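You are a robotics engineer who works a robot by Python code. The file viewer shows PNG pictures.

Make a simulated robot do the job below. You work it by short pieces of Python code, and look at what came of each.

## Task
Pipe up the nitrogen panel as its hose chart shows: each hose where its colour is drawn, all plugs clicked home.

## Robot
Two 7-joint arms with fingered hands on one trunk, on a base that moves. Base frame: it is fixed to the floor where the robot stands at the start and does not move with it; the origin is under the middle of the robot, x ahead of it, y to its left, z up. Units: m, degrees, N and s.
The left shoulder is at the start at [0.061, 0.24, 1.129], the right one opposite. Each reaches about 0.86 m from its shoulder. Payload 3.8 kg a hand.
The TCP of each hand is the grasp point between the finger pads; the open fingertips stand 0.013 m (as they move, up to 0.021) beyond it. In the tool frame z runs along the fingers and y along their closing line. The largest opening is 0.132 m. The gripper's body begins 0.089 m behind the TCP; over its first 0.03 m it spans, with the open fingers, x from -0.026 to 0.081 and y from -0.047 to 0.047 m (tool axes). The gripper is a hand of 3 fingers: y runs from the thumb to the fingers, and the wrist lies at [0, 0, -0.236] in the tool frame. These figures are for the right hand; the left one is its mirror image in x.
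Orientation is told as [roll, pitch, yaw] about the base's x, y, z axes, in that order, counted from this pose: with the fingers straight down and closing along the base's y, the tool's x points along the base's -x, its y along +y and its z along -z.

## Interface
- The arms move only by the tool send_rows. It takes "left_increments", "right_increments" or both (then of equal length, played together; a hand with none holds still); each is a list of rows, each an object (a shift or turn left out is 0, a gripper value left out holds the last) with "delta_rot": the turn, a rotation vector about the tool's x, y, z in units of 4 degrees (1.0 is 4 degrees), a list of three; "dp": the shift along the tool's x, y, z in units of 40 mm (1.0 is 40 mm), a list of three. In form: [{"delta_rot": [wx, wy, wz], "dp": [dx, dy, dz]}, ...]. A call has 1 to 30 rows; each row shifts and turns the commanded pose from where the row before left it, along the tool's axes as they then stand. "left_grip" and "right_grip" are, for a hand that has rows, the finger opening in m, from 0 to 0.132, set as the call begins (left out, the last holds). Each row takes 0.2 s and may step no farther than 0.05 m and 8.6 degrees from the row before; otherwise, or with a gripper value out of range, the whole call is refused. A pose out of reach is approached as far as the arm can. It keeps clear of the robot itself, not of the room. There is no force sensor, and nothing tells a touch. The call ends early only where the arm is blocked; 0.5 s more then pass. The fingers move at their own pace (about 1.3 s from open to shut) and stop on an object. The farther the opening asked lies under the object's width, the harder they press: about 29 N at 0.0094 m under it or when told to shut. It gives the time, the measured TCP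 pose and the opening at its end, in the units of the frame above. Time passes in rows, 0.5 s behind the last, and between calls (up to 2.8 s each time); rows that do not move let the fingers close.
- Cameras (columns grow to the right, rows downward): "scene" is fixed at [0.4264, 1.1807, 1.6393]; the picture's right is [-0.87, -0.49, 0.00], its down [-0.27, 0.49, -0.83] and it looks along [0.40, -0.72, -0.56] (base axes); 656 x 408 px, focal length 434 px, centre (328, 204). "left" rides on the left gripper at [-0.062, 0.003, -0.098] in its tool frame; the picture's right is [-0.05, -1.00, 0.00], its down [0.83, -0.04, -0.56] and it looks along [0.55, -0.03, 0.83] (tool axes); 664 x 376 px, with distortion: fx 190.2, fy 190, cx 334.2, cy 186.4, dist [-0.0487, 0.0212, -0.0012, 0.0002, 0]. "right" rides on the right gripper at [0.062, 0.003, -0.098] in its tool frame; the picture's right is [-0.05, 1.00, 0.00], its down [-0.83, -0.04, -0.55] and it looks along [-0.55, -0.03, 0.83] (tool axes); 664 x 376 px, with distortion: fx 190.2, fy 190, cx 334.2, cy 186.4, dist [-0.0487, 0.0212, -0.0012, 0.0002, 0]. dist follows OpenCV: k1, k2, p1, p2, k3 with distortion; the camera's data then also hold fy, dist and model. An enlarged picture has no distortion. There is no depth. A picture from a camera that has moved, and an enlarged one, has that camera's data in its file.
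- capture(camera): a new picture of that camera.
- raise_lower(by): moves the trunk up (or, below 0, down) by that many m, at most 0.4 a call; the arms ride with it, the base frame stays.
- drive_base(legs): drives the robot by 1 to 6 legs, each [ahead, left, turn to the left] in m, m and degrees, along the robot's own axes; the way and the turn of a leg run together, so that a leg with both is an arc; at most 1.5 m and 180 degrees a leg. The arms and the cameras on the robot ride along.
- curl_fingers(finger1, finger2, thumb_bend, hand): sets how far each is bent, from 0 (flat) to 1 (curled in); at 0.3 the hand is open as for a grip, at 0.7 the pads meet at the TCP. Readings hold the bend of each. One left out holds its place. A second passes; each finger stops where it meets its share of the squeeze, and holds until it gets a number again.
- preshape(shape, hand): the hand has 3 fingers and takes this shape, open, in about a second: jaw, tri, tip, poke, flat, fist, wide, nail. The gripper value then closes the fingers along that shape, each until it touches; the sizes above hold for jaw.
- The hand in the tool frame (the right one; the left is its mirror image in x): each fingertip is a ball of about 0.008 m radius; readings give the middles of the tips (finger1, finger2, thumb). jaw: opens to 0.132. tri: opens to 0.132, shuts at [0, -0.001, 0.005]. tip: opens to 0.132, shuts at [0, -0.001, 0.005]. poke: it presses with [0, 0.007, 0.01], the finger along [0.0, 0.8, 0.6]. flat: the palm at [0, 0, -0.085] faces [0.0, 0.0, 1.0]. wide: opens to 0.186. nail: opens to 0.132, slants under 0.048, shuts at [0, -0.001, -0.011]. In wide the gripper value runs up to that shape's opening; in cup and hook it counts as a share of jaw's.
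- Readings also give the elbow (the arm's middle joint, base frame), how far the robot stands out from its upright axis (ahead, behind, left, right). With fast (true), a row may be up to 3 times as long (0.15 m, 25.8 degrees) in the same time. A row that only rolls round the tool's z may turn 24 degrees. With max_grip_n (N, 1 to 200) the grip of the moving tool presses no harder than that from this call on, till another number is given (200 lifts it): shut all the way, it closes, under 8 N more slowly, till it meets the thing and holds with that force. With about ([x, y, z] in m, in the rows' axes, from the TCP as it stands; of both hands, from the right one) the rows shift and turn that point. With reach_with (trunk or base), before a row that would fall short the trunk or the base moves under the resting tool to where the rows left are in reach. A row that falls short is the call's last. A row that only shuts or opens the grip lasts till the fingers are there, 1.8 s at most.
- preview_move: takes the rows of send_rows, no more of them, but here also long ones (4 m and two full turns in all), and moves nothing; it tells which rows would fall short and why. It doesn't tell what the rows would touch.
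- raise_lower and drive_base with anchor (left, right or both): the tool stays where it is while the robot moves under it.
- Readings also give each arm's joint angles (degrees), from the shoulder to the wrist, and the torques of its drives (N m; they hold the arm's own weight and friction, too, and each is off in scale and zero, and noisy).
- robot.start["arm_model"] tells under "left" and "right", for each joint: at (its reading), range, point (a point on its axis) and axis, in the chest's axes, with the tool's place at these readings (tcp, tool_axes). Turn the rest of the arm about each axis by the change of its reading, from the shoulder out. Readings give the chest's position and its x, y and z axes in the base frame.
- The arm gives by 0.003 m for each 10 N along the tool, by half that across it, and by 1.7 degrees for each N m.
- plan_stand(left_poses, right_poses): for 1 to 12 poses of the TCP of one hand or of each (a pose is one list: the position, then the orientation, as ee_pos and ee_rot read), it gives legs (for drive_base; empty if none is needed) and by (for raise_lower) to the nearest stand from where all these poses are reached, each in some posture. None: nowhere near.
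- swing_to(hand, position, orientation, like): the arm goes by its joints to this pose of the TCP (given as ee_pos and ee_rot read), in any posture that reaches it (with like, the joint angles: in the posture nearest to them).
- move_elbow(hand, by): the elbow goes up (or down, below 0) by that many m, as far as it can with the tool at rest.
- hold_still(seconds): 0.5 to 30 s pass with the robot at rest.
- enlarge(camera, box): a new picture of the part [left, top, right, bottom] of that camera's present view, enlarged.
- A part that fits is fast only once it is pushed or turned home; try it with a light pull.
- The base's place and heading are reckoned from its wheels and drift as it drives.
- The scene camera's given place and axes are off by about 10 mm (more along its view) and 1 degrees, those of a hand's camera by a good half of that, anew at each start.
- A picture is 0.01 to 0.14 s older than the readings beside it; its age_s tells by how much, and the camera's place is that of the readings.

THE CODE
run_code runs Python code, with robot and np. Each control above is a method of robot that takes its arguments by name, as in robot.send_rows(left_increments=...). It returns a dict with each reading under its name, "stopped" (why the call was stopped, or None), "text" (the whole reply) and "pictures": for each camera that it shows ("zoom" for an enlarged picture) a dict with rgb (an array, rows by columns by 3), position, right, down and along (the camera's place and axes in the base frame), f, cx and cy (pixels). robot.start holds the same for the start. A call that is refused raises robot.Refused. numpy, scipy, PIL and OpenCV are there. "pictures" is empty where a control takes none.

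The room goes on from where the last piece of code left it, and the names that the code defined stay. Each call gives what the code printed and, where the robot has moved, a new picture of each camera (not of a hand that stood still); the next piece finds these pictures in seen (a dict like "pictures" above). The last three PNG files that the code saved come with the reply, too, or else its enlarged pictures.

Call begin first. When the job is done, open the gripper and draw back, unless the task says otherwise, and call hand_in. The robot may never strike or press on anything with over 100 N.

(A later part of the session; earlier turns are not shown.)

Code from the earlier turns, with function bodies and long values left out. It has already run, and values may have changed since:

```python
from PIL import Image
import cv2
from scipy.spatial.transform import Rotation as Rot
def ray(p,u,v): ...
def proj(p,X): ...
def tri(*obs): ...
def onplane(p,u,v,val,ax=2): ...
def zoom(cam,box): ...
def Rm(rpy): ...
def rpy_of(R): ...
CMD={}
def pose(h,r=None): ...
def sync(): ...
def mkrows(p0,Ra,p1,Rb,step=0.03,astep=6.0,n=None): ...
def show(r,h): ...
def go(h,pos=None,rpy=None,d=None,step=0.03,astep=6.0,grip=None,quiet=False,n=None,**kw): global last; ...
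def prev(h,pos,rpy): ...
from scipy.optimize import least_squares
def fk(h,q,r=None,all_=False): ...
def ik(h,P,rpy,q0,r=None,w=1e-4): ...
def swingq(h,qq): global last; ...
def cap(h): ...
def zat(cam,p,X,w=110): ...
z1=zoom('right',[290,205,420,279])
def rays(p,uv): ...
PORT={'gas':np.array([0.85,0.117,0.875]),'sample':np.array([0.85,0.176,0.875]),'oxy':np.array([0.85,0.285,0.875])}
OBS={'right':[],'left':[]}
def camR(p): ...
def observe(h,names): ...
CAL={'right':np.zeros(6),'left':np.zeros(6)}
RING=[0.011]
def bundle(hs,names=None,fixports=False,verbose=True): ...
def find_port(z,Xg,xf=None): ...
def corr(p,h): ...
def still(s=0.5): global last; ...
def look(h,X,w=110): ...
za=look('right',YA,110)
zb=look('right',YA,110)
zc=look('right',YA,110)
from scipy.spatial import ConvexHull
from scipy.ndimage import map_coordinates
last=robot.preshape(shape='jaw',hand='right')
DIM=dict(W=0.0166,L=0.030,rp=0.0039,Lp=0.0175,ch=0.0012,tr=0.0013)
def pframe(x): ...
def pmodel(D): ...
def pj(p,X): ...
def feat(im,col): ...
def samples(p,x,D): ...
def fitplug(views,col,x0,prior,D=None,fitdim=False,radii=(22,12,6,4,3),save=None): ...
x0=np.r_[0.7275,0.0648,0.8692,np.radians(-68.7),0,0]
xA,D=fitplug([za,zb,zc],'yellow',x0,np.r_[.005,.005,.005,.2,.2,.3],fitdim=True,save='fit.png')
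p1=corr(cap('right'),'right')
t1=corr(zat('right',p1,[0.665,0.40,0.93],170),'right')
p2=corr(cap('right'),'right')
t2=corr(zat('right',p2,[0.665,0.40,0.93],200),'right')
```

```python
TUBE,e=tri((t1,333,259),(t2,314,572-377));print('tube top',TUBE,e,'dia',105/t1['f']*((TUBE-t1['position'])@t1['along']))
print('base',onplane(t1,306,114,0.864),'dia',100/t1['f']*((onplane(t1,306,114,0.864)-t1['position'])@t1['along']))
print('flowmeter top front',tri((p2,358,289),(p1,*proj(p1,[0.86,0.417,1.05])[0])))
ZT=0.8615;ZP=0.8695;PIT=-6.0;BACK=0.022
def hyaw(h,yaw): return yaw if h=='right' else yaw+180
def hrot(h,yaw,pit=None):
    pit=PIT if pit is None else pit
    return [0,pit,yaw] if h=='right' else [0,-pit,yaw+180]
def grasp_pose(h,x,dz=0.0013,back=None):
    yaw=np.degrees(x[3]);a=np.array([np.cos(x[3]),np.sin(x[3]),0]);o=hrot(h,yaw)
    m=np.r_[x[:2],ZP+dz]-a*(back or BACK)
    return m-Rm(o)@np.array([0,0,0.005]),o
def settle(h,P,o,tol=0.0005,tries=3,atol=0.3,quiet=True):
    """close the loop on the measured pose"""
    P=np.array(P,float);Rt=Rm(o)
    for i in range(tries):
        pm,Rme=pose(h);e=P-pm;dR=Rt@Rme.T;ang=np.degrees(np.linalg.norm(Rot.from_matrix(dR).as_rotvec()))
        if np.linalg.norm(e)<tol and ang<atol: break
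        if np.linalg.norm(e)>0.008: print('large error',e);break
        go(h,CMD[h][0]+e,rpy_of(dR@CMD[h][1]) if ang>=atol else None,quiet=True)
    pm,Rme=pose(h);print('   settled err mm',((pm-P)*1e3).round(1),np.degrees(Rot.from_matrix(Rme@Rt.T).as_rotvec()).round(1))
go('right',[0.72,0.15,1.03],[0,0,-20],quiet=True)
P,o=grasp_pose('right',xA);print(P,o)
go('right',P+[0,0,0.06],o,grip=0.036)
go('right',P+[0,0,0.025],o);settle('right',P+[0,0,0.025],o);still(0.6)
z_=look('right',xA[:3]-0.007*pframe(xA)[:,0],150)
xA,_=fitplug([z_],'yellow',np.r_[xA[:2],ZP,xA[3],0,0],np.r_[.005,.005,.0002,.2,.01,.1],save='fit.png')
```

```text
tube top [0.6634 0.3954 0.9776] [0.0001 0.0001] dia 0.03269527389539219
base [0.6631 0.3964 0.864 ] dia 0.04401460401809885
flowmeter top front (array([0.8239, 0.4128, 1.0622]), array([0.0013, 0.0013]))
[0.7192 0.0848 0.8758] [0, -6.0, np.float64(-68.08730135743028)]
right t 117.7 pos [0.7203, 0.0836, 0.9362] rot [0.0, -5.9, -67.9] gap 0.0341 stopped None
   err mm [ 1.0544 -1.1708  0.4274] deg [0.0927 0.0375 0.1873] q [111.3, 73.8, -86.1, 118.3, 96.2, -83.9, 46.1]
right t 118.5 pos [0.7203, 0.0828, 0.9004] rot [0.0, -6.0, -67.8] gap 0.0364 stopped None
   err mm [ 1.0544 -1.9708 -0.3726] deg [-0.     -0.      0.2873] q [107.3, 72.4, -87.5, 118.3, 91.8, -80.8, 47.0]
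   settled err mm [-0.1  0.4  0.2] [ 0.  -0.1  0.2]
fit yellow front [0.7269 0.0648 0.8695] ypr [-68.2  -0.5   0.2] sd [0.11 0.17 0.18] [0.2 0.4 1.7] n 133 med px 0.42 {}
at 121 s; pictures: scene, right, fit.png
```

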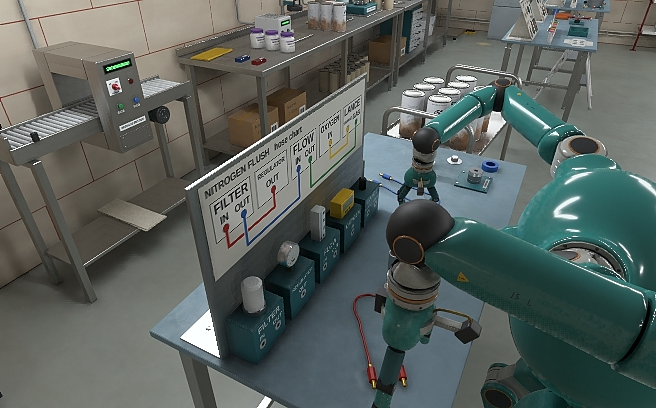

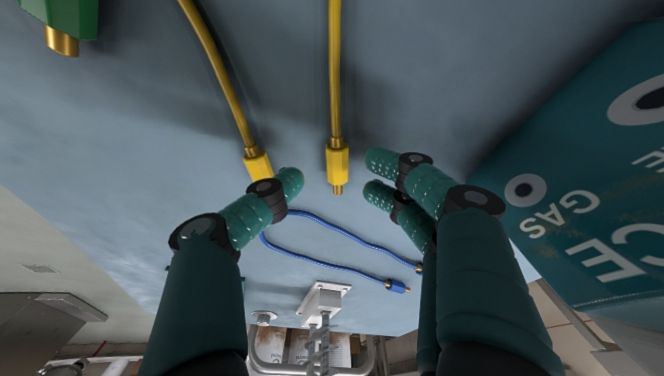

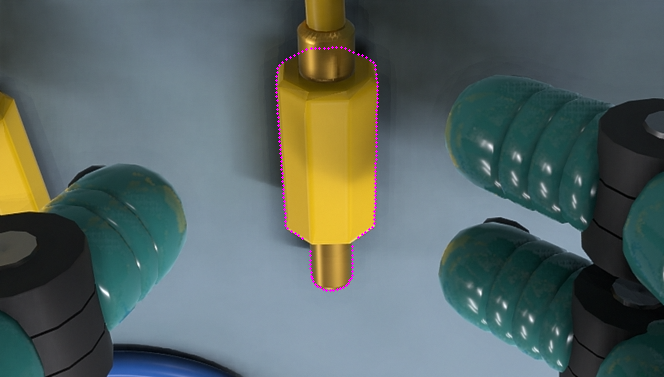

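```python
P,o=grasp_pose('right',xA)
def gom(h,P,o,**k):
    """move so that the measured pose should land on P (keeps the present offset)"""
    pm,Rme=pose(h);return go(h,CMD[h][0]+np.array(P)-pm,rpy_of(Rm(o)@Rme.T@CMD[h][1]),**k)
gom('right',P+[0,0,0.005],o,step=0.008,quiet=True);settle('right',P+[0,0,0.005],o)
for i in range(5):
    go('right',d=[0,0,-0.001],quiet=True);print(((pose('right')[0]-P)*1e3).round(1),last['right_ee_rot'],last['right_joint torques'],last['right_fingertips'])
z_=look('right',xA[:3]-0.012*pframe(xA)[:,0],170)
```

```text
settled err mm [-0.1 -1.  -0.6] [ 0.   0.  -0.2]
[ 0.2 -1.5  2.2] [0.0, -6.0, -68.4] [12.11, 5.58, 4.32, 0.51, -0.07, 0.12, 0.13] [[0.0115, 0.0256, 0.0046], [-0.0122, 0.0256, 0.0053], [0.0007, -0.0271, 0.0037]]
[0.8 0.2 0.9] [0.0, -6.0, -68.4] [12.11, 5.6, 3.9, -0.04, -0.08, 0.11, 0.18] [[0.0115, 0.0256, 0.0046], [-0.0122, 0.0256, 0.0053], [0.0007, -0.0271, 0.0037]]
[0.9 0.2 0.9] [0.0, -6.0, -68.4] [12.13, 6.33, 4.17, -0.07, -0.01, 0.03, 0.12] [[0.0115, 0.0256, 0.0046], [-0.0122, 0.0256, 0.0053], [0.0007, -0.0271, 0.0037]]
[-0.7 -0.7  0.6] [0.0, -6.0, -68.4] [12.25, 5.37, 4.0, 0.16, -0.02, 0.13, 0.13] [[0.0115, 0.0256, 0.0046], [-0.0122, 0.0256, 0.0053], [0.0007, -0.0271, 0.0037]]
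[-0.2 -0.9  0.1] [0.1, -6.0, -68.3] [10.83, 6.99, 3.52, 0.16, 0.01, -0.06, 0.08] [[0.0123, 0.0252, 0.0059], [-0.0122, 0.0256, 0.0053], [0.0007, -0.0271, 0.0037]]
at 126 s; pictures: scene, right, 195_zoom.png
```

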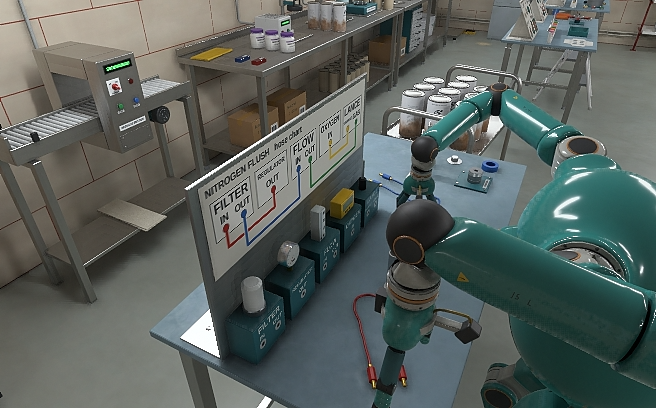

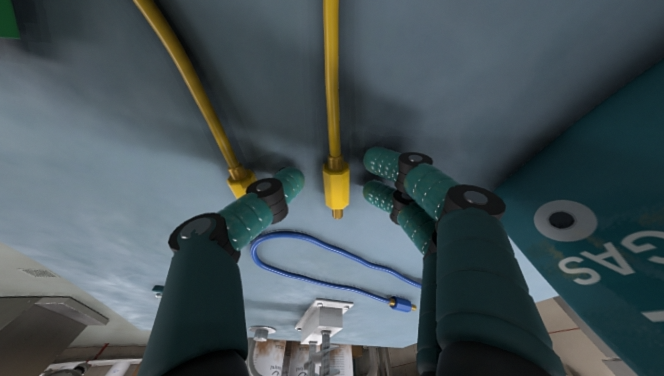

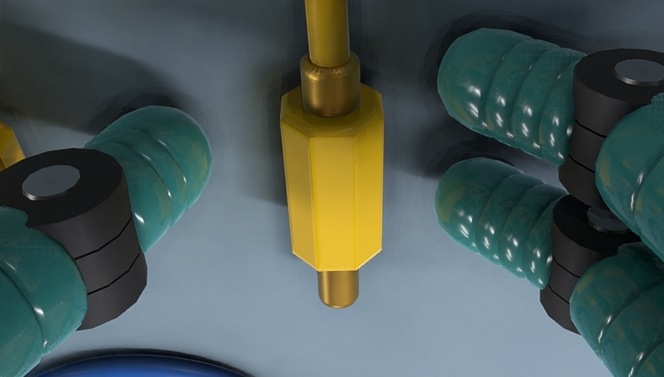

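```python
def toolpose(h,x):
    pm,R=pose(h);return R.T@(x[:3]-pm),R.T@pframe(x)
def worldpose(h,tp,Pm=None):
    pm,R=Pm or pose(h);Rw=R@tp[1];e=Rot.from_matrix(Rw).as_euler('ZYX');return np.r_[pm+R@tp[0],e[0],-e[1],e[2]]
x_,_=fitplug([z_],'yellow',np.r_[xA[:2],ZP,xA[3],0,0],np.r_[.005,.005,.0003,.2,.01,.1])
tp0=toolpose('right',x_);print(tp0[0])
go('right',d=[0,0,0.0005],grip=0.020,quiet=True)
go('right',grip=0.0,quiet=True);still(1.0);print(last['right_finger_gap'],last['right_fingertips'],last['right_bend'])
zg=look('right',xA[:3]-0.010*pframe(xA)[:,0],150)
x_,_=fitplug([zg],'yellow',x_,np.r_[.003,.003,.0005,.2,.03,.2],save='fit0.png')
tp1=toolpose('right',x_);print(tp1[0])
go('right',d=[0,0,0.03],step=0.008);still(0.6);print(last['right_finger_gap'],last['right_fingertips'])
xw=worldpose('right',tp1)
zh=look('right',xw[:3]-0.010*pframe(xw)[:,0],150)
x_,_=fitplug([zh],'yellow',xw,np.r_[.003,.003,.003,.2,.1,.2],save='fit.png')
tp2=toolpose('right',x_);print(tp2[0])
```

```text
fit yellow front [0.727  0.0648 0.8694] ypr [-68.1  -0.5  -0.4] sd [0.12 0.22 0.22] [0.2 0.4 1.7] n 124 med px 0.32 {}
[-0.021   0.0007  0.0088]
0.0143 [[0.0112, 0.0129, 0.0041], [-0.0115, 0.0144, 0.0054], [-0.0001, -0.0117, 0.0021]] [0.68, 0.67, 0.66]
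fit yellow front [0.7256 0.0656 0.8698] ypr [-75.2  -0.2  -6.1] sd [0.15 0.37 0.38] [0.3 0.6 2.2] n 97 med px 0.53 {}
[-0.0206 -0.0018  0.0081]
right t 130.1 pos [0.7192, 0.0853, 0.9043] rot [0.1, -6.0, -68.4] gap 0.0143 stopped None
   err mm [ 1.8085 -1.3945  0.1191] deg [ 0.0366 -0.0925  0.0362] q [106.9, 72.3, -86.3, 118.7, 92.0, -81.7, 48.0]
0.0143 [[0.0112, 0.0129, 0.0041], [-0.0115, 0.0144, 0.0054], [-0.0001, -0.0117, 0.0021]]
fit yellow front [0.7239 0.0629 0.8982] ypr [-74.7   0.3  -1.2] sd [0.19 0.54 0.58] [0.3 1.  2. ] n 100 med px 0.64 {}
[-0.0216 -0.004   0.0085]
at 131 s; pictures: scene, right, fit0.png, fit.png
```

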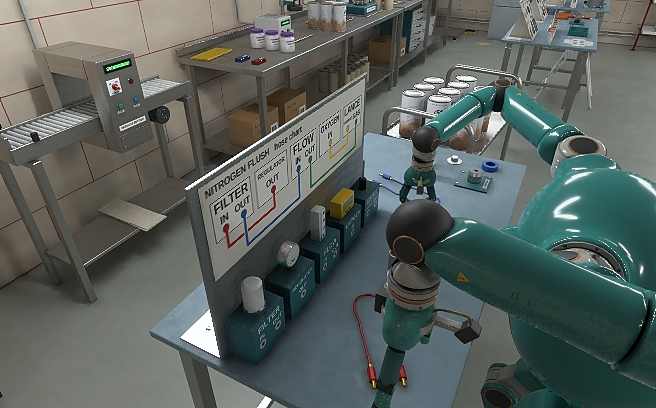

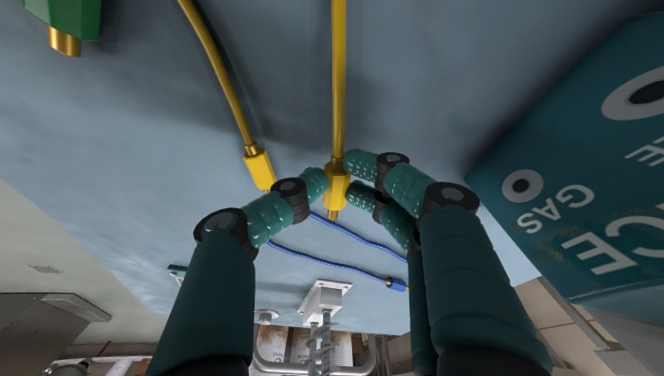

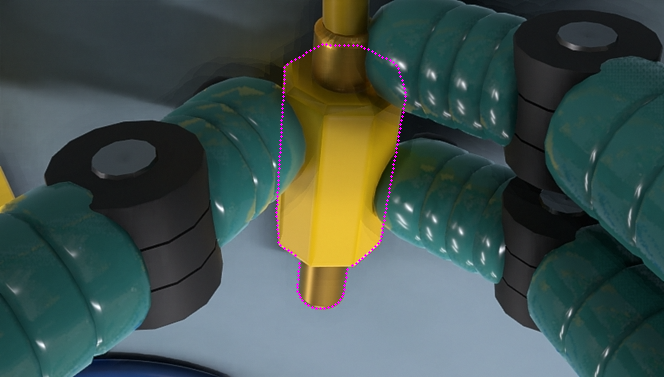

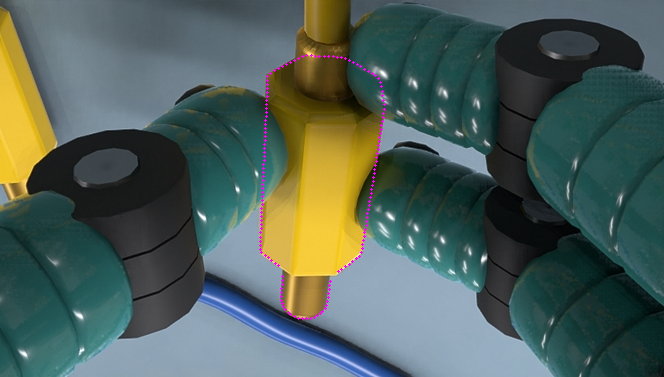

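```python
def orth(M):
    u,s,v=np.linalg.svd(M);return u@v
MOUNT={'left':(np.array([-0.062,0.003,-0.098]),orth(np.array([[-0.0535,-0.9985,0],[0.8313,-0.0446,-0.5541],[0.5533,-0.0296,0.8324]]).T)),
       'right':(np.array([0.062,0.003,-0.098]),orth(np.array([[-0.0535,0.9985,0],[-0.8313,-0.0446,-0.5541],[-0.5533,-0.0296,0.8324]]).T))}
def corr(p,h):
    R=orth(camR(p));c=CAL[h];R2=R@Rot.from_rotvec(c[3:]).as_matrix()
    q=dict(p);q['position']=np.array(p['position'])+R@c[:3];q['right'],q['down'],q['along']=R2.T
    Rt=R@MOUNT[h][1].T;q['tool']=(np.array(p['position'])-Rt@MOUNT[h][0],Rt)
    return q
def toolpose(p,x):
    pm,R=p['tool'];return R.T@(x[:3]-pm),R.T@pframe(x)
from collections import defaultdict
G=defaultdict(list)
for o_ in OBS['right']:
    c=CAL['right'];R=o_['R']@Rot.from_rotvec(c[3:]).as_matrix();pos=o_['pos']+o_['R']@c[:3];d=R@np.r_[o_['xy'],1]
    G[o_['t']].append(pos+d*(0.8997-pos[2])/d[2])
for t,v in G.items():
    if len(v)>1: print(t,len(v),np.degrees(np.arctan2(-(v[-1]-v[0])[0],(v[-1]-v[0])[1])).round(2),np.array(v)[:,:2].round(4).tolist())
def inhand(h,col,tp,prior=np.r_[.003,.003,.002,.2,.06,.2],save='fit.png',w=130):
    p=corr(cap(h),h);xw=worldpose(h,tp,p['tool'])
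    z=corr(zat(h,p,xw[:3]-0.008*pframe(xw)[:,0],w),h);xw=worldpose(h,tp,z['tool'])
    x,_=fitplug([z],col,xw,prior,save=save);t=toolpose(z,x)
    print('   in tool mm',(t[0]*1e3).round(1),'axis',t[1][:,0].round(3),' cam-tool vs reading',((z['tool'][0]-pose(h)[0])*1e3).round(1),'vs cmd',((z['tool'][0]-CMD[h][0])*1e3).round(1))
    return t,x,z
tp,x_,z_=inhand('right','yellow',tp2)
go('right',[0.745,0.17,0.925],[0,-6,-30],step=0.015,astep=4)
go('right',[0.765,0.275,0.91],[0,-6,7],step=0.015,astep=4)
tp,x_,z_=inhand('right','yellow',tp)
```

```text
43.6 2 0.93 [[0.8363, 0.1184], [0.8354, 0.1755]]
44.4 2 1.26 [[0.8356, 0.1188], [0.8344, 0.175]]
45.7 2 0.82 [[0.835, 0.119], [0.8342, 0.1751]]
48.1 2 1.15 [[0.8358, 0.1189], [0.8347, 0.1754]]
51.1 2 1.69 [[0.8359, 0.1182], [0.8342, 0.1747]]
52.8 3 1.06 [[0.836, 0.119], [0.835, 0.1757], [0.833, 0.2838]]
55.2 2 0.98 [[0.8339, 0.1193], [0.833, 0.1754]]
56.8 2 0.98 [[0.836, 0.1188], [0.835, 0.1751]]
58.8 3 0.93 [[0.8357, 0.1176], [0.8347, 0.1741], [0.833, 0.2823]]
60.9 2 1.07 [[0.8328, 0.1752], [0.8308, 0.2822]]
62.8 2 1.1 [[0.8362, 0.1195], [0.8331, 0.2823]]
64.5 3 1.25 [[0.8358, 0.1182], [0.8346, 0.1744], [0.8323, 0.2813]]
66.8 2 1.03 [[0.8334, 0.1167], [0.8324, 0.173]]
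68.3 3 1.21 [[0.836, 0.1181], [0.8347, 0.1744], [0.8325, 0.2818]]
113.1 3 0.98 [[0.8331, 0.2818], [0.8312, 0.3889], [0.8303, 0.4451]]
fit yellow front [0.7239 0.0628 0.898 ] ypr [-74.7   0.6  -1.3] sd [0.17 0.45 0.49] [0.2 0.9 1.7] n 110 med px 0.78 {}
   in tool mm [-21.8  -2.4   8.4] axis [-0.99  -0.11   0.093]  cam-tool vs reading [-1.6 -0.5 -0.3] vs cmd [ 0.4 -2.  -0.1]
right t 133.3 pos [0.7471, 0.17, 0.9266] rot [-0.1, -6.1, -29.9] gap 0.0143 stopped None
   err mm [2.1 0.  1.6] deg [-0.1361 -0.037   0.0895] q [110.4, 59.6, -83.6, 111.3, 92.5, -82.8, 15.9]
right t 135.9 pos [0.7651, 0.2745, 0.9104] rot [0.0, -6.3, 7.3] gap 0.0143 stopped None
   err mm [ 0.1 -0.5  0.4] deg [ 0.0373 -0.2977  0.3   ] q [111.2, 43.8, -82.8, 99.7, 90.7, -79.9, -17.0]
fit yellow front [0.7867 0.2743 0.9056] ypr [ 1.3 -0.4 -3. ] sd [0.38 0.06 0.38] [0.2 0.6 1.5] n 105 med px 0.45 {}
   in tool mm [-20.7  -2.5   6.8] axis [-0.987 -0.107  0.116]  cam-tool vs reading [ 0.1 -0.5 -0.2] vs cmd [ 0.2 -1.   0.2]
at 136 s; pictures: scene, right, fit.png
```

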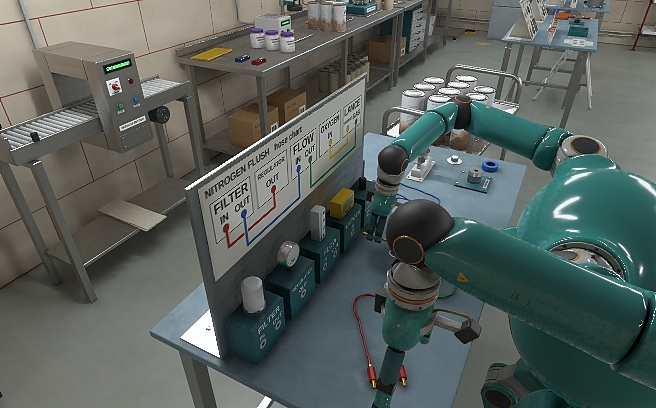

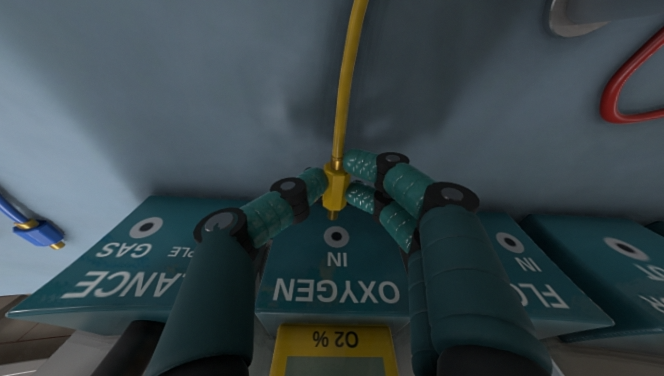

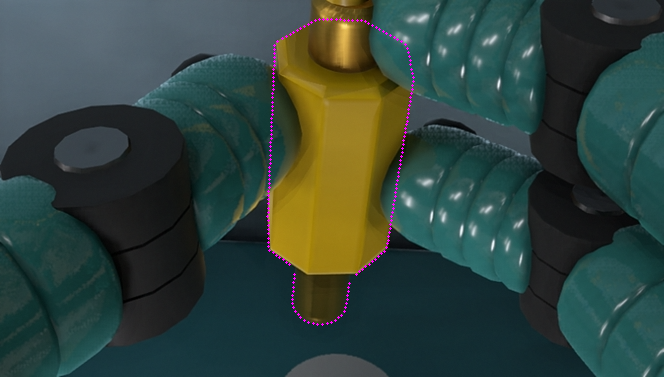

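```python
NY=1.07;NRM=np.array([np.cos(np.radians(NY)),np.sin(np.radians(NY)),0]);LAT=np.array([-NRM[1],NRM[0],0]);ZH=0.8997
def facex(y): return 0.8358-0.01868*(y-0.1186)
for n,y in dict(gas=0.1186,sample=0.1749,oxy=0.2821,fout=0.3890,fin=0.4452).items(): PORT[n]=np.array([facex(y),y,ZH])
def ringfit(z,Xg,rr=None):
    """partial ring allowed: radial edge search, robust circle fit on the face plane"""
    red=cv2.GaussianBlur(z['rgb'][...,0].astype(float),(0,0),0.9);c=np.array(Xg,float);r=RING[0];UP=np.array([0,0,1.])
    a=np.linspace(0,2*np.pi,120,endpoint=False);H,W=red.shape
    g_=cv2.GaussianBlur(z['rgb'].astype(float),(0,0),0.9)
    for rad in (0.0045,0.002,0.0008):
        s=np.linspace(-rad,rad,int(rad*2/0.00005)+1);Y=[]
        for t in a:
            e=np.cos(t)*LAT+np.sin(t)*UP;u=pj(z,c+(r+s)[:,None]*e)
            if u.min()<2 or u[:,0].max()>W-3 or u[:,1].max()>H-3: continue
            v=map_coordinates(red,[u[:,1],u[:,0]],order=1);g=v[:-8]-v[8:];k=g.argmax()
            if g[k]<7 or k==0 or k==len(g)-1: continue
            pin=pj(z,c+(r+s[k+4]-0.0007)*e)[0];ci=g_[int(np.clip(pin[1],0,H-1)),int(np.clip(pin[0],0,W-1))]
            if (ci.max()-ci.min())>0.35*ci.max(): continue
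            ww=np.clip(g[max(0,k-5):k+6]-g[k]*0.5,0,None);sk=(s[4:-4][max(0,k-5):k+6]*ww).sum()/ww.sum()
            Y.append((r+sk)*np.array([np.cos(t),np.sin(t)]))
        Y=np.array(Y)
        if len(Y)<20: return None
        f=lambda p:np.r_[np.linalg.norm(Y-p[:2],axis=1)-p[2]]
        so=least_squares(f,[0,0,r],loss='cauchy',f_scale=max(0.0001,rad/8),x_scale=1e-3)
        c=c+so.x[0]*LAT+so.x[1]*UP;r=so.x[2]
    return c,r,len(Y),np.median(abs(so.fun))
def portmeas(h,n,w=110):
    p=corr(cap(h),h);z=corr(zat(h,p,PORT[n],w),h);f=ringfit(z,PORT[n])
    if f is None: print('no ring');return None
    c,r,N,res=f;o=z['position'];d=c-o
    t=np.array([1.0,RING[0]/r,(ZH-o[2])/d[2]]);tt=t@[0.3,0.45,0.25];X=o+d*tt
    pm,R=z['tool'];Xt=R.T@(X-pm)
    print('port',n,X,'range est mm',((t-1)*np.linalg.norm(d)*1e3).round(1),'n',N,'res',round(res*1e3,3))
    return Xt,R,z
def relerr(tp,pm):
    """plug tip relative to the port: along, left, up (m); yaw, pitch (deg)"""
    Xt,R=pm[:2];ax=R@tp[1][:,0];d=R@(tp[0]+tp[1][:,0]*DIM['Lp']-Xt)
    e=np.array([d@NRM,d@LAT,d[2]]);ang=np.array([np.degrees(np.arctan2(ax[1],ax[0]))-NY,np.degrees(np.arcsin(ax[2]))])
    print('   tip rel. port mm',(e*1e3).round(1),'yaw,pitch',ang.round(1));return e,ang
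def align(h,tp,pm,stand,turn=True,step=0.006):
    e,ang=relerr(tp,pm);Xt,R=pm[:2];p0,Rc=CMD[h];tip=tp[0]+tp[1][:,0]*DIM['Lp']
    dR=np.eye(3)
    if turn and abs(ang).max()>0.7: dR=Rot.from_rotvec(np.radians(-ang[0])*np.array([0,0,1.])+np.radians(ang[1])*LAT).as_matrix()
    want=(-stand-e[0])*NRM-e[1]*LAT-e[2]*np.array([0,0,1.])
    return go(h,p0+want-(dR@R@tip-R@tip),rpy_of(dR@Rc),step=step,astep=2)
tp=(np.array([-0.0214,-0.00245,0.0078]),tp[1])
pm=portmeas('right','oxy');align('right',tp,pm,0.014);still(0.5)
pm=portmeas('right','oxy');relerr(tp,pm)
```

```text
port oxy [0.8345 0.2809 0.9005] range est mm [0.  2.8 3.5] n 120 res 0.021
   tip rel. port mm [-31.2  -5.5   4.1] yaw,pitch [ 0.2 -0.4]
right t 137.2 pos [0.7831, 0.279, 0.9066] rot [-0.1, -6.1, 7.1] gap 0.0142 stopped None
   err mm [ 1.0418 -1.8055  0.7341] deg [-0.0864 -0.1114  0.0895] q [110.9, 41.7, -82.8, 94.6, 90.8, -80.0, -19.9]
port oxy [0.8346 0.2816 0.9007] range est mm [0.  3.  4.1] n 106 res 0.022
   tip rel. port mm [-13.8  -0.1   0.5] yaw,pitch [-0.1 -0.5]
at 138 s; pictures: scene, right, 215_zoom.png, 219_zoom.png
```

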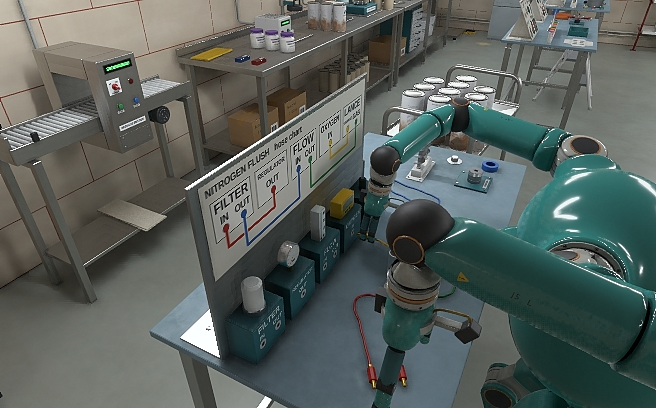

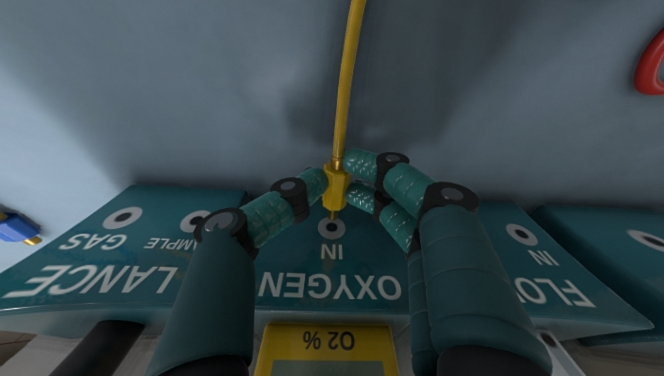

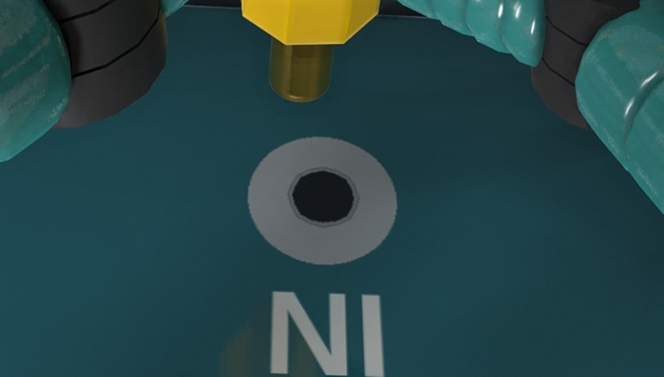

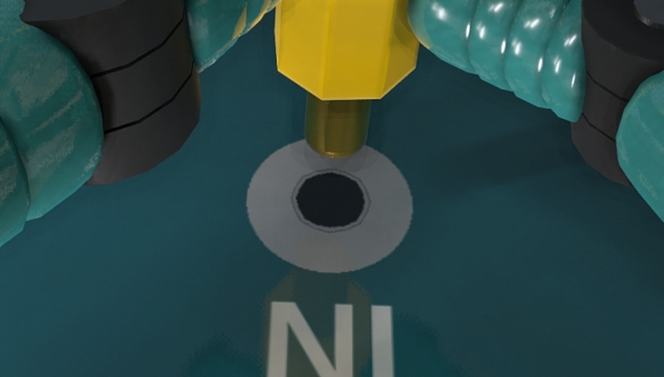

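```python
zz=corr(z1,'right')
for n in('gas','sample'):
    a=find_port(zz,PORT[n]);b=ringfit(zz,PORT[n]);print(a,b)
a=ringfit(zz,PORT['gas']);b=ringfit(zz,PORT['sample']);print('spacing',np.linalg.norm(a[0]-b[0]),'ratio',np.linalg.norm(a[0]-b[0])/((a[1]+b[1])/2))
print(last['robot x, y, heading'],last['chest position'],fk('right',last['right_joint angles'])[0],pose('right')[0],CMD['right'][0])
```

```text
(array([0.8358, 0.1183, 0.9   ]), np.float64(0.011207141170419484), np.float64(8.940727199903052e-05)) (array([0.8358, 0.1184, 0.9   ]), np.float64(0.011249450531346888), 120, np.float64(1.8886522457440234e-05))
(array([0.8347, 0.1752, 0.9   ]), np.float64(0.011339982996525265), np.float64(0.00010939325961353878)) (array([0.8347, 0.1752, 0.9   ]), np.float64(0.011313779768556806), 120, np.float64(3.139063418057097e-05))
spacing 0.056842625242308924 ratio 5.038518375850779
[0.278, 0.2964, 0.2] [0.2989, 0.2989, 1.1308] [0.783  0.2799 0.9062] [0.7831 0.2791 0.9065] [0.7821 0.2808 0.9059]
at 138 s; pictures: none, as the robot has not moved
```

```python
RING[0]=0.01122
pm=portmeas('right','oxy');align('right',tp,pm,0.003,turn=False);still(0.5)
pm=portmeas('right','oxy');relerr(tp,pm)
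go('right',d=NRM*0.005,step=0.002);still(0.5)
pm=portmeas('right','oxy');relerr(tp,pm);print(last['right_joint torques'])
```

```text
port oxy [0.8345 0.2816 0.9008] range est mm [0.  2.6 4.1] n 106 res 0.02
   tip rel. port mm [-13.6  -0.    0.4] yaw,pitch [-0.1 -0.5]
right t 138.5 pos [0.7938, 0.2816, 0.9069] rot [-0.1, -6.1, 7.1] gap 0.0142 stopped None
   err mm [1.1102 0.5533 1.4088] deg [-0.0864 -0.1114  0.0895] q [110.7, 40.9, -82.6, 91.8, 90.9, -80.1, -21.9]
port oxy [0.8333 0.2804 0.8999] range est mm [0.  1.1 1. ] n 101 res 0.022
   tip rel. port mm [-2.8  0.1  0. ] yaw,pitch [-0.1 -0.6]
right t 139.8 pos [0.7988, 0.2806, 0.9066] rot [-0.1, -6.0, 7.1] gap 0.0142 stopped None
   err mm [ 1.1111 -0.5401  1.1088] deg [-0.0987 -0.0122  0.0895] q [110.6, 40.5, -82.5, 90.5, 91.0, -80.2, -22.9]
port oxy [0.8343 0.2806 0.9006] range est mm [0.  2.6 3.4] n 88 res 0.023
   tip rel. port mm [2.7 0.4 0.2] yaw,pitch [-0.1 -0.6]
[15.97, 7.71, 5.09, 0.0, -0.23, 0.41, 0.08]
at 140 s; pictures: scene, right, 222_zoom.png, 226_zoom.png, 230_zoom.png
```

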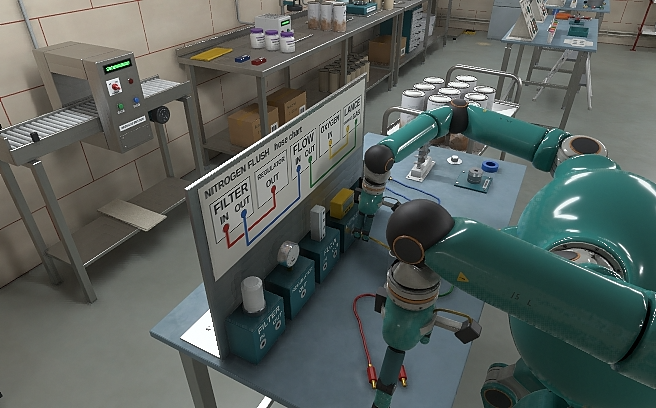

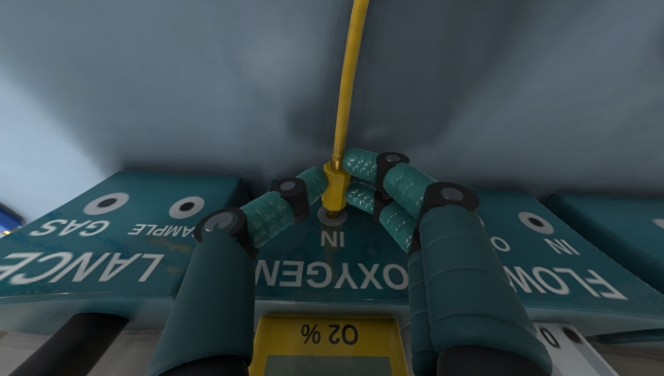

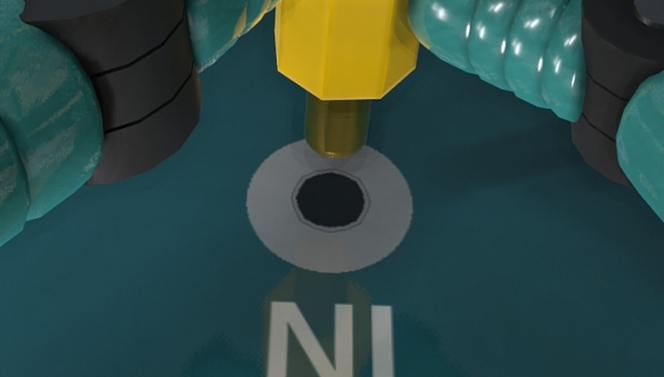

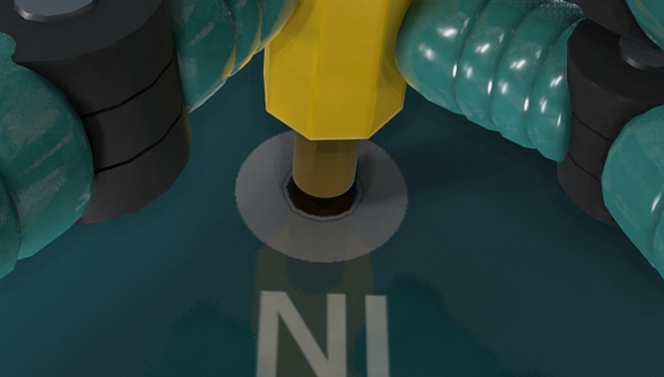

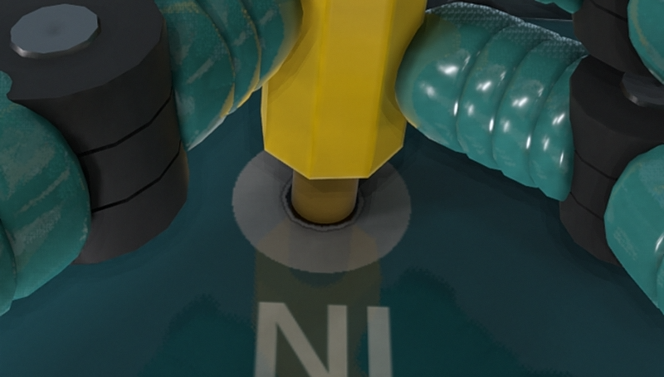

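```python
def jac(h,r=None):
    r=r or last;q=np.array(r[h+'_joint angles']);p0,_=fk(h,q,r);J=[]
    for i in range(7):
        q2=q.copy();q2[i]+=0.01;J.append((fk(h,q2,r)[0]-p0)/np.radians(0.01))
    return np.array(J)
def force(h,base):
    J=jac(h)[4:6,:2];t=(np.array(last[h+'_joint torques'])-base)[4:6]
    return np.linalg.solve(J,t)
base=np.array([15,7,5,0,-0.1,0.2,0.1])
def depth(h,n,tp):
    p=corr(cap(h),h);z=corr(zat(h,p,PORT[n],110),h);f=ringfit(z,PORT[n])
    if f is None: return None,z
    c,r,N,res=f;o=z['position'];pm,R=z['tool'];fr=pm+R@tp[0];d=c-o
    t=((fr-o)@np.array([0,0,1.]))/d[2]   # the port lies level with the plug's axis
    return (o+d*t-fr)@NRM,z
for i in range(6):
    go('right',d=NRM*0.002,quiet=True);g,z_=depth('right','oxy',tp)
    print(i,'cmd',CMD['right'][0].round(4),'meas',pose('right')[0],'gap to face',None if g is None else round(g*1e3,1),'F',force('right',base).round(1),last['right_joint torques'],last['right_finger_gap'])
    if force('right',base)[0]>25: break
```

```text
0 cmd [0.7997 0.2812 0.9055] meas [0.7994 0.2811 0.9057] gap to face 11.8 F [ 1.6 -0.1] [15.61, 7.42, 4.95, -1.11, -0.47, 0.29, 0.11] 0.0142
1 cmd [0.8017 0.2812 0.9055] meas [0.8014 0.2799 0.9059] gap to face 10.7 F [3.3 0.8] [16.4, 7.34, 5.02, -1.56, -0.79, 0.59, 0.02] 0.0142
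2 cmd [0.8037 0.2813 0.9055] meas [0.8034 0.2804 0.9065] gap to face 8.3 F [2.6 0.6] [16.17, 7.83, 4.9, -1.15, -0.64, 0.52, 0.08] 0.0142
3 cmd [0.8057 0.2813 0.9055] meas [0.8051 0.2795 0.9064] gap to face 6.4 F [3.8 0.5] [16.34, 8.4, 4.79, -1.32, -0.91, 0.58, 0.11] 0.014
4 cmd [0.8077 0.2813 0.9055] meas [0.8058 0.281  0.906 ] gap to face 5.4 F [6.1 0.9] [16.47, 9.36, 5.32, -2.15, -1.39, 0.84, 0.11] 0.014
5 cmd [0.8097 0.2814 0.9055] meas [0.8071 0.28   0.9074] gap to face 4.4 F [8.2 1. ] [17.06, 10.37, 4.91, -2.61, -1.84, 1.01, 0.05] 0.014
at 145 s; pictures: scene, right, 243_zoom.png, 246_zoom.png, 249_zoom.png
```

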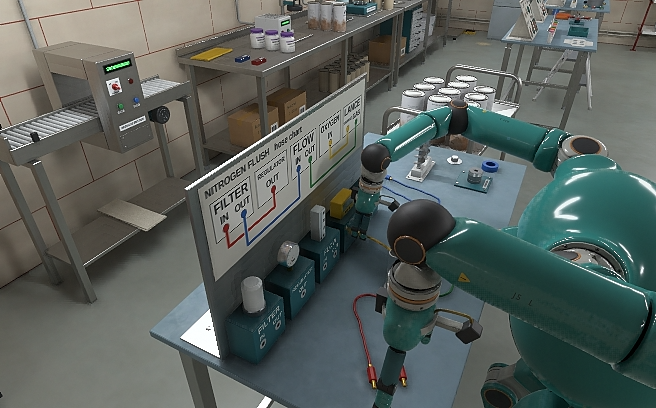

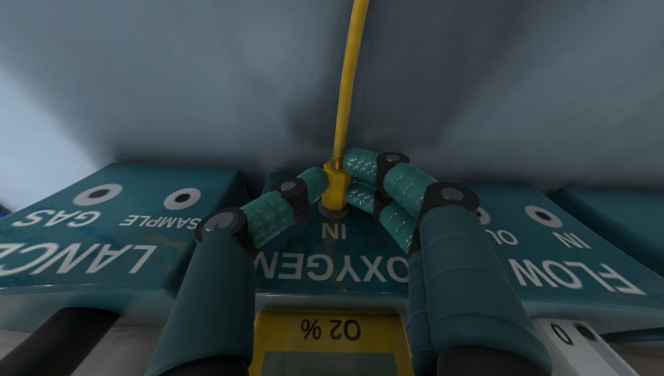

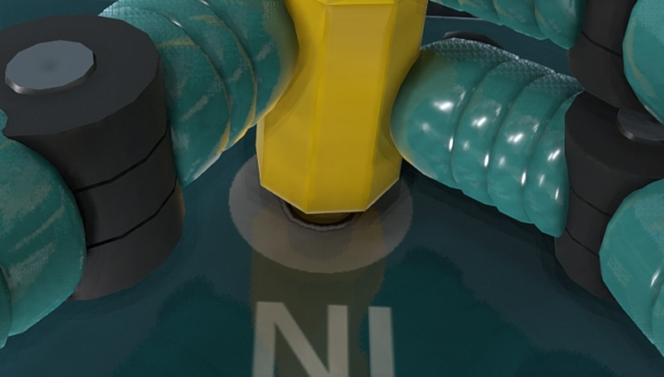

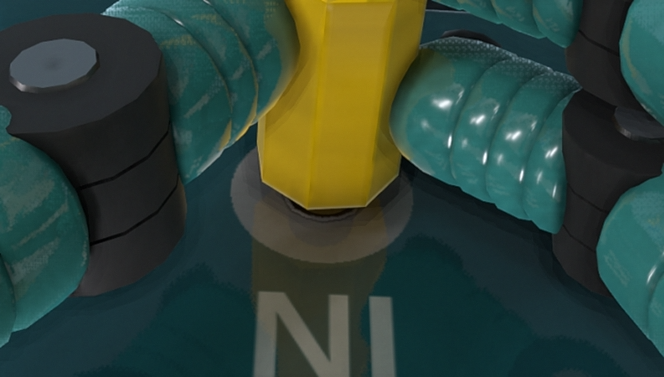

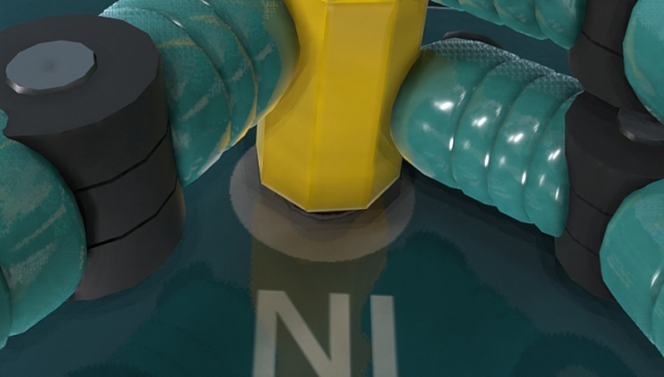

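```python
for i in range(8):
    go('right',d=NRM*0.0015,quiet=True);g,z_=depth('right','oxy',tp)
    print(i,'cmd',CMD['right'][0].round(4),'meas',pose('right')[0],last['right_ee_rot'],'gap to face',None if g is None else round(g*1e3,1),'F',force('right',base).round(1),last['right_finger_gap'])
    if force('right',base)[0]>22: break
```

```text
0 cmd [0.8112 0.2814 0.9055] meas [0.8074 0.2802 0.9074] [0.0, -5.8, 7.4] gap to face 4.2 F [9.3 2.6] 0.014
1 cmd [0.8127 0.2814 0.9055] meas [0.8086 0.28   0.9069] [0.0, -5.7, 7.3] gap to face 3.3 F [11.3  3. ] 0.014
2 cmd [0.8142 0.2814 0.9055] meas [0.8108 0.2811 0.9061] [0.0, -5.8, 7.3] gap to face None F [9.4 3.7] 0.0139
3 cmd [0.8157 0.2815 0.9055] meas [0.8128 0.2805 0.9059] [0.0, -5.8, 7.3] gap to face -1.1 F [9.7 3.2] 0.0139
4 cmd [0.8172 0.2815 0.9055] meas [0.8129 0.2805 0.9058] [0.0, -5.7, 7.3] gap to face None F [12.5  4.2] 0.0139
5 cmd [0.8187 0.2815 0.9055] meas [0.8132 0.2805 0.9061] [0.0, -5.5, 7.3] gap to face -1.0 F [14.8  6. ] 0.0139
6 cmd [0.8202 0.2816 0.9055] meas [0.8133 0.2805 0.906 ] [0.0, -5.4, 7.4] gap to face -0.9 F [17.5  6.9] 0.0139
7 cmd [0.8217 0.2816 0.9055] meas [0.8123 0.281  0.9074] [-0.1, -5.2, 7.6] gap to face None F [21.   9.2] 0.0139
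at 150 s; pictures: scene, right, 268_zoom.png, 271_zoom.png, 274_zoom.png
```

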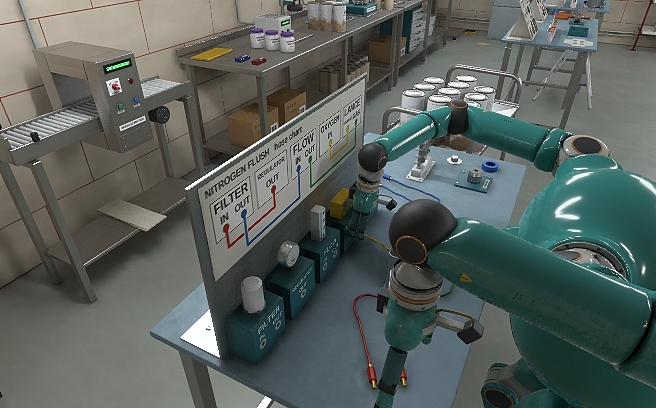

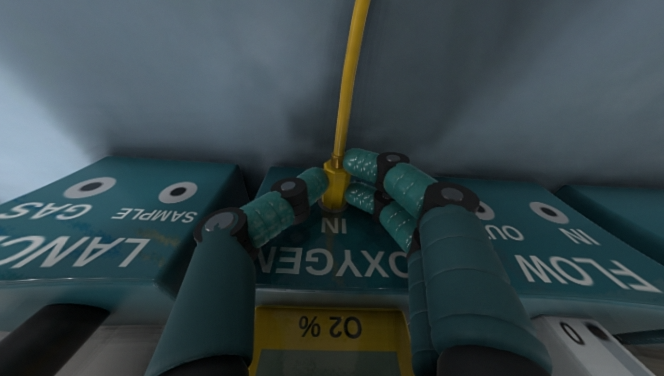

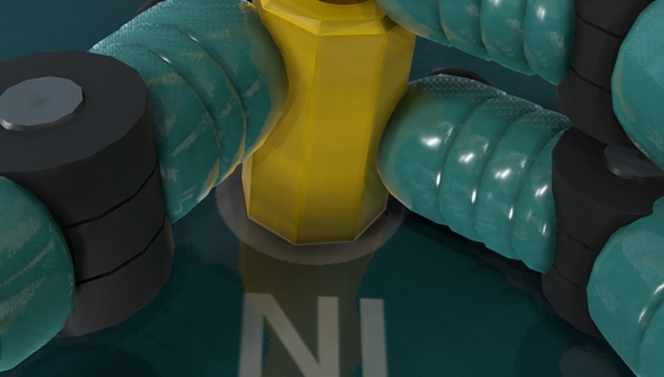

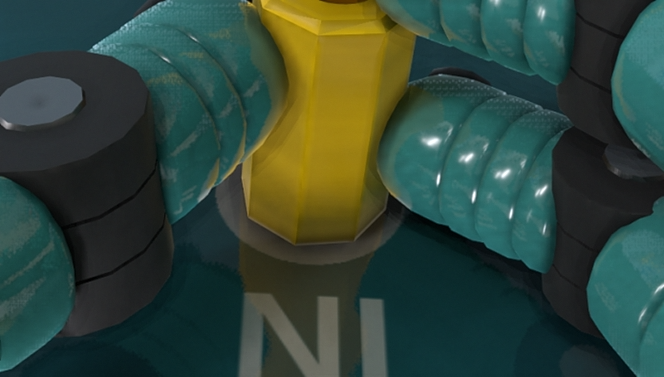

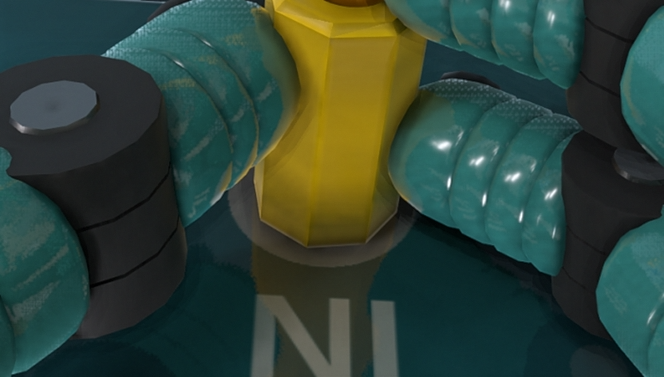

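```python
go('right',d=-NRM*0.009,step=0.003,quiet=True);print(pose('right')[0],force('right',base).round(1))
for i in range(3):
    go('right',d=-NRM*0.001,quiet=True);g,z_=depth('right','oxy',tp)
    print(i,'cmd',CMD['right'][0].round(4),'meas',pose('right')[0],'gap',None if g is None else round(g*1e3,1),'F',force('right',base).round(1))
    if force('right',base)[0]<-3.5: break
go('right',d=NRM*0.003,quiet=True);print(force('right',base).round(1))
go('right',grip=0.032,quiet=True);still(0.5);print(last['right_finger_gap'],force('right',base).round(1))
go('right',d=-NRM*0.006,quiet=True)
go('right',d=[0,0,0.04],step=0.01);still(0.5)
z_=look('right',PORT['oxy']-NRM*0.012,130)
```

```text
[0.8121 0.2804 0.908 ] [6.3 2.6]
0 cmd [0.8117 0.2814 0.9055] meas [0.812  0.2803 0.9081] gap -0.8 F [3.2 0.3]
1 cmd [0.8107 0.2814 0.9055] meas [0.8119 0.2801 0.9081] gap -1.5 F [ 1.2 -1.5]
2 cmd [0.8097 0.2814 0.9055] meas [0.8117 0.28   0.9079] gap -1.3 F [-2.1 -2.3]
[2.7 0.1]
0.0333 [-0.4  0. ]
right t 156.1 pos [0.8054, 0.2794, 0.9455] rot [0.0, -6.1, 7.1] gap 0.0333 stopped None
   err mm [-1.2873 -1.9081  0.0088] deg [ 0.0123 -0.0992  0.1   ] q [113.5, 41.1, -80.5, 88.4, 94.0, -83.5, -25.2]
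at 157 s; pictures: scene, right, 282_zoom.png, 285_zoom.png, 293_zoom.png
```

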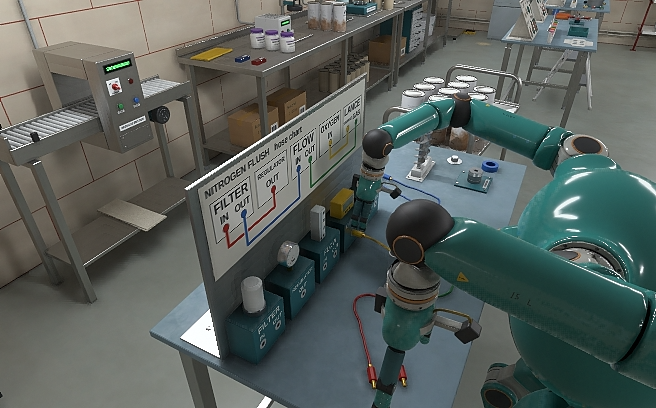

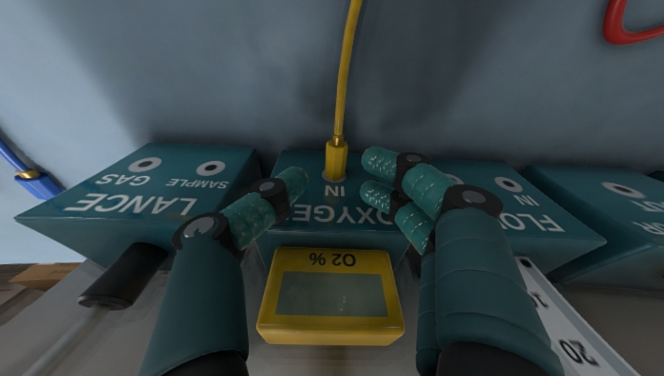

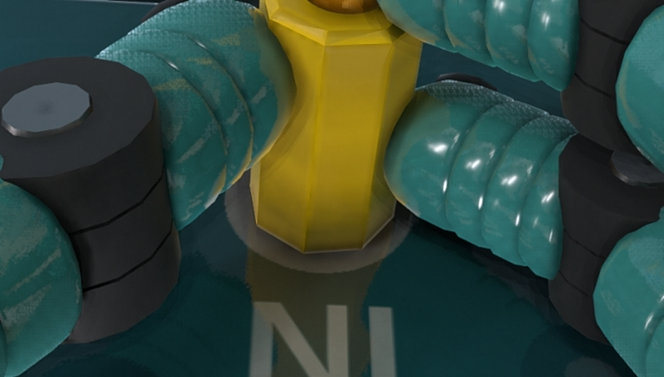

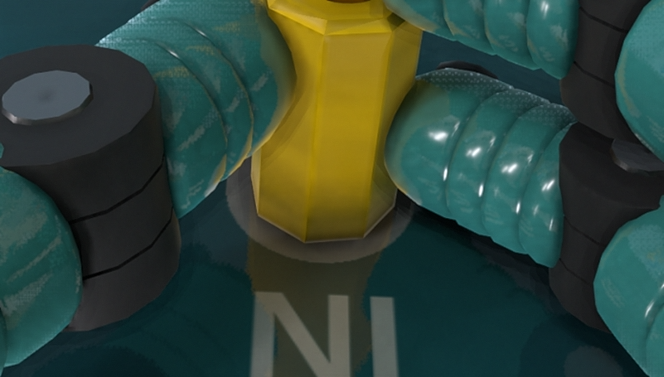

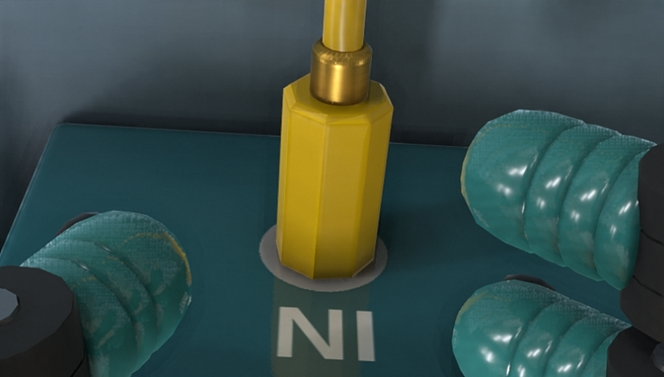

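```python
go('right',[0.76,0.24,1.0],[0,0,0],quiet=True)
go('right',[0.66,0.17,1.04],[0,8,0],grip=0.12);still(0.8)
pv=corr(cap('right'),'right')
def topview(ps,x0=0.44,x1=0.95,y0=-0.2,y1=0.8,res=0.001,z=None,save='top.png'):
    z=ZT+0.004 if z is None else z
    xs=np.arange(x1,x0,-res);ys=np.arange(y1,y0,-res);X,Y=np.meshgrid(xs,ys,indexing='ij')
    P=np.c_[X.ravel(),Y.ravel(),np.full(X.size,z)];uv=proj(ps,P).astype(np.float32)
    c=(P-ps['position']);w=c@ps['along'];bad=(w<0.02)|(np.hypot(c@ps['right'],c@ps['down'])/np.maximum(w,1e-6)>2.2);uv[bad]=-10
    im=cv2.remap(ps['rgb'],uv[:,0].reshape(X.shape),uv[:,1].reshape(X.shape),cv2.INTER_LINEAR)
    for x in np.arange(np.ceil(x0*10)/10,x1,0.1):
        v=int((x1-x)/res);cv2.line(im,(0,v),(im.shape[1],v),(120,120,120),1);cv2.putText(im,'x%.1f'%x,(2,v-2),0,0.4,(255,255,255))
    for y in np.arange(np.ceil(y0*10)/10,y1,0.1):
        u=int((y1-y)/res);cv2.line(im,(u,0),(u,im.shape[0]),(120,120,120),1);cv2.putText(im,'y%.1f'%y,(u+2,12),0,0.4,(255,255,255))
    Image.fromarray(im).save(save)
topview(pv,y1=0.6)
```

```text
right t 159.1 pos [0.6614, 0.1679, 1.0393] rot [0.0, 7.7, 0.0] gap 0.1191 stopped None
   err mm [ 1.4 -2.1 -0.7] deg [ 0.  -0.3  0. ] q [116.5, 65.5, -71.9, 114.4, 117.4, -95.4, -13.2]
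at 160 s; pictures: scene, right, top.png
```

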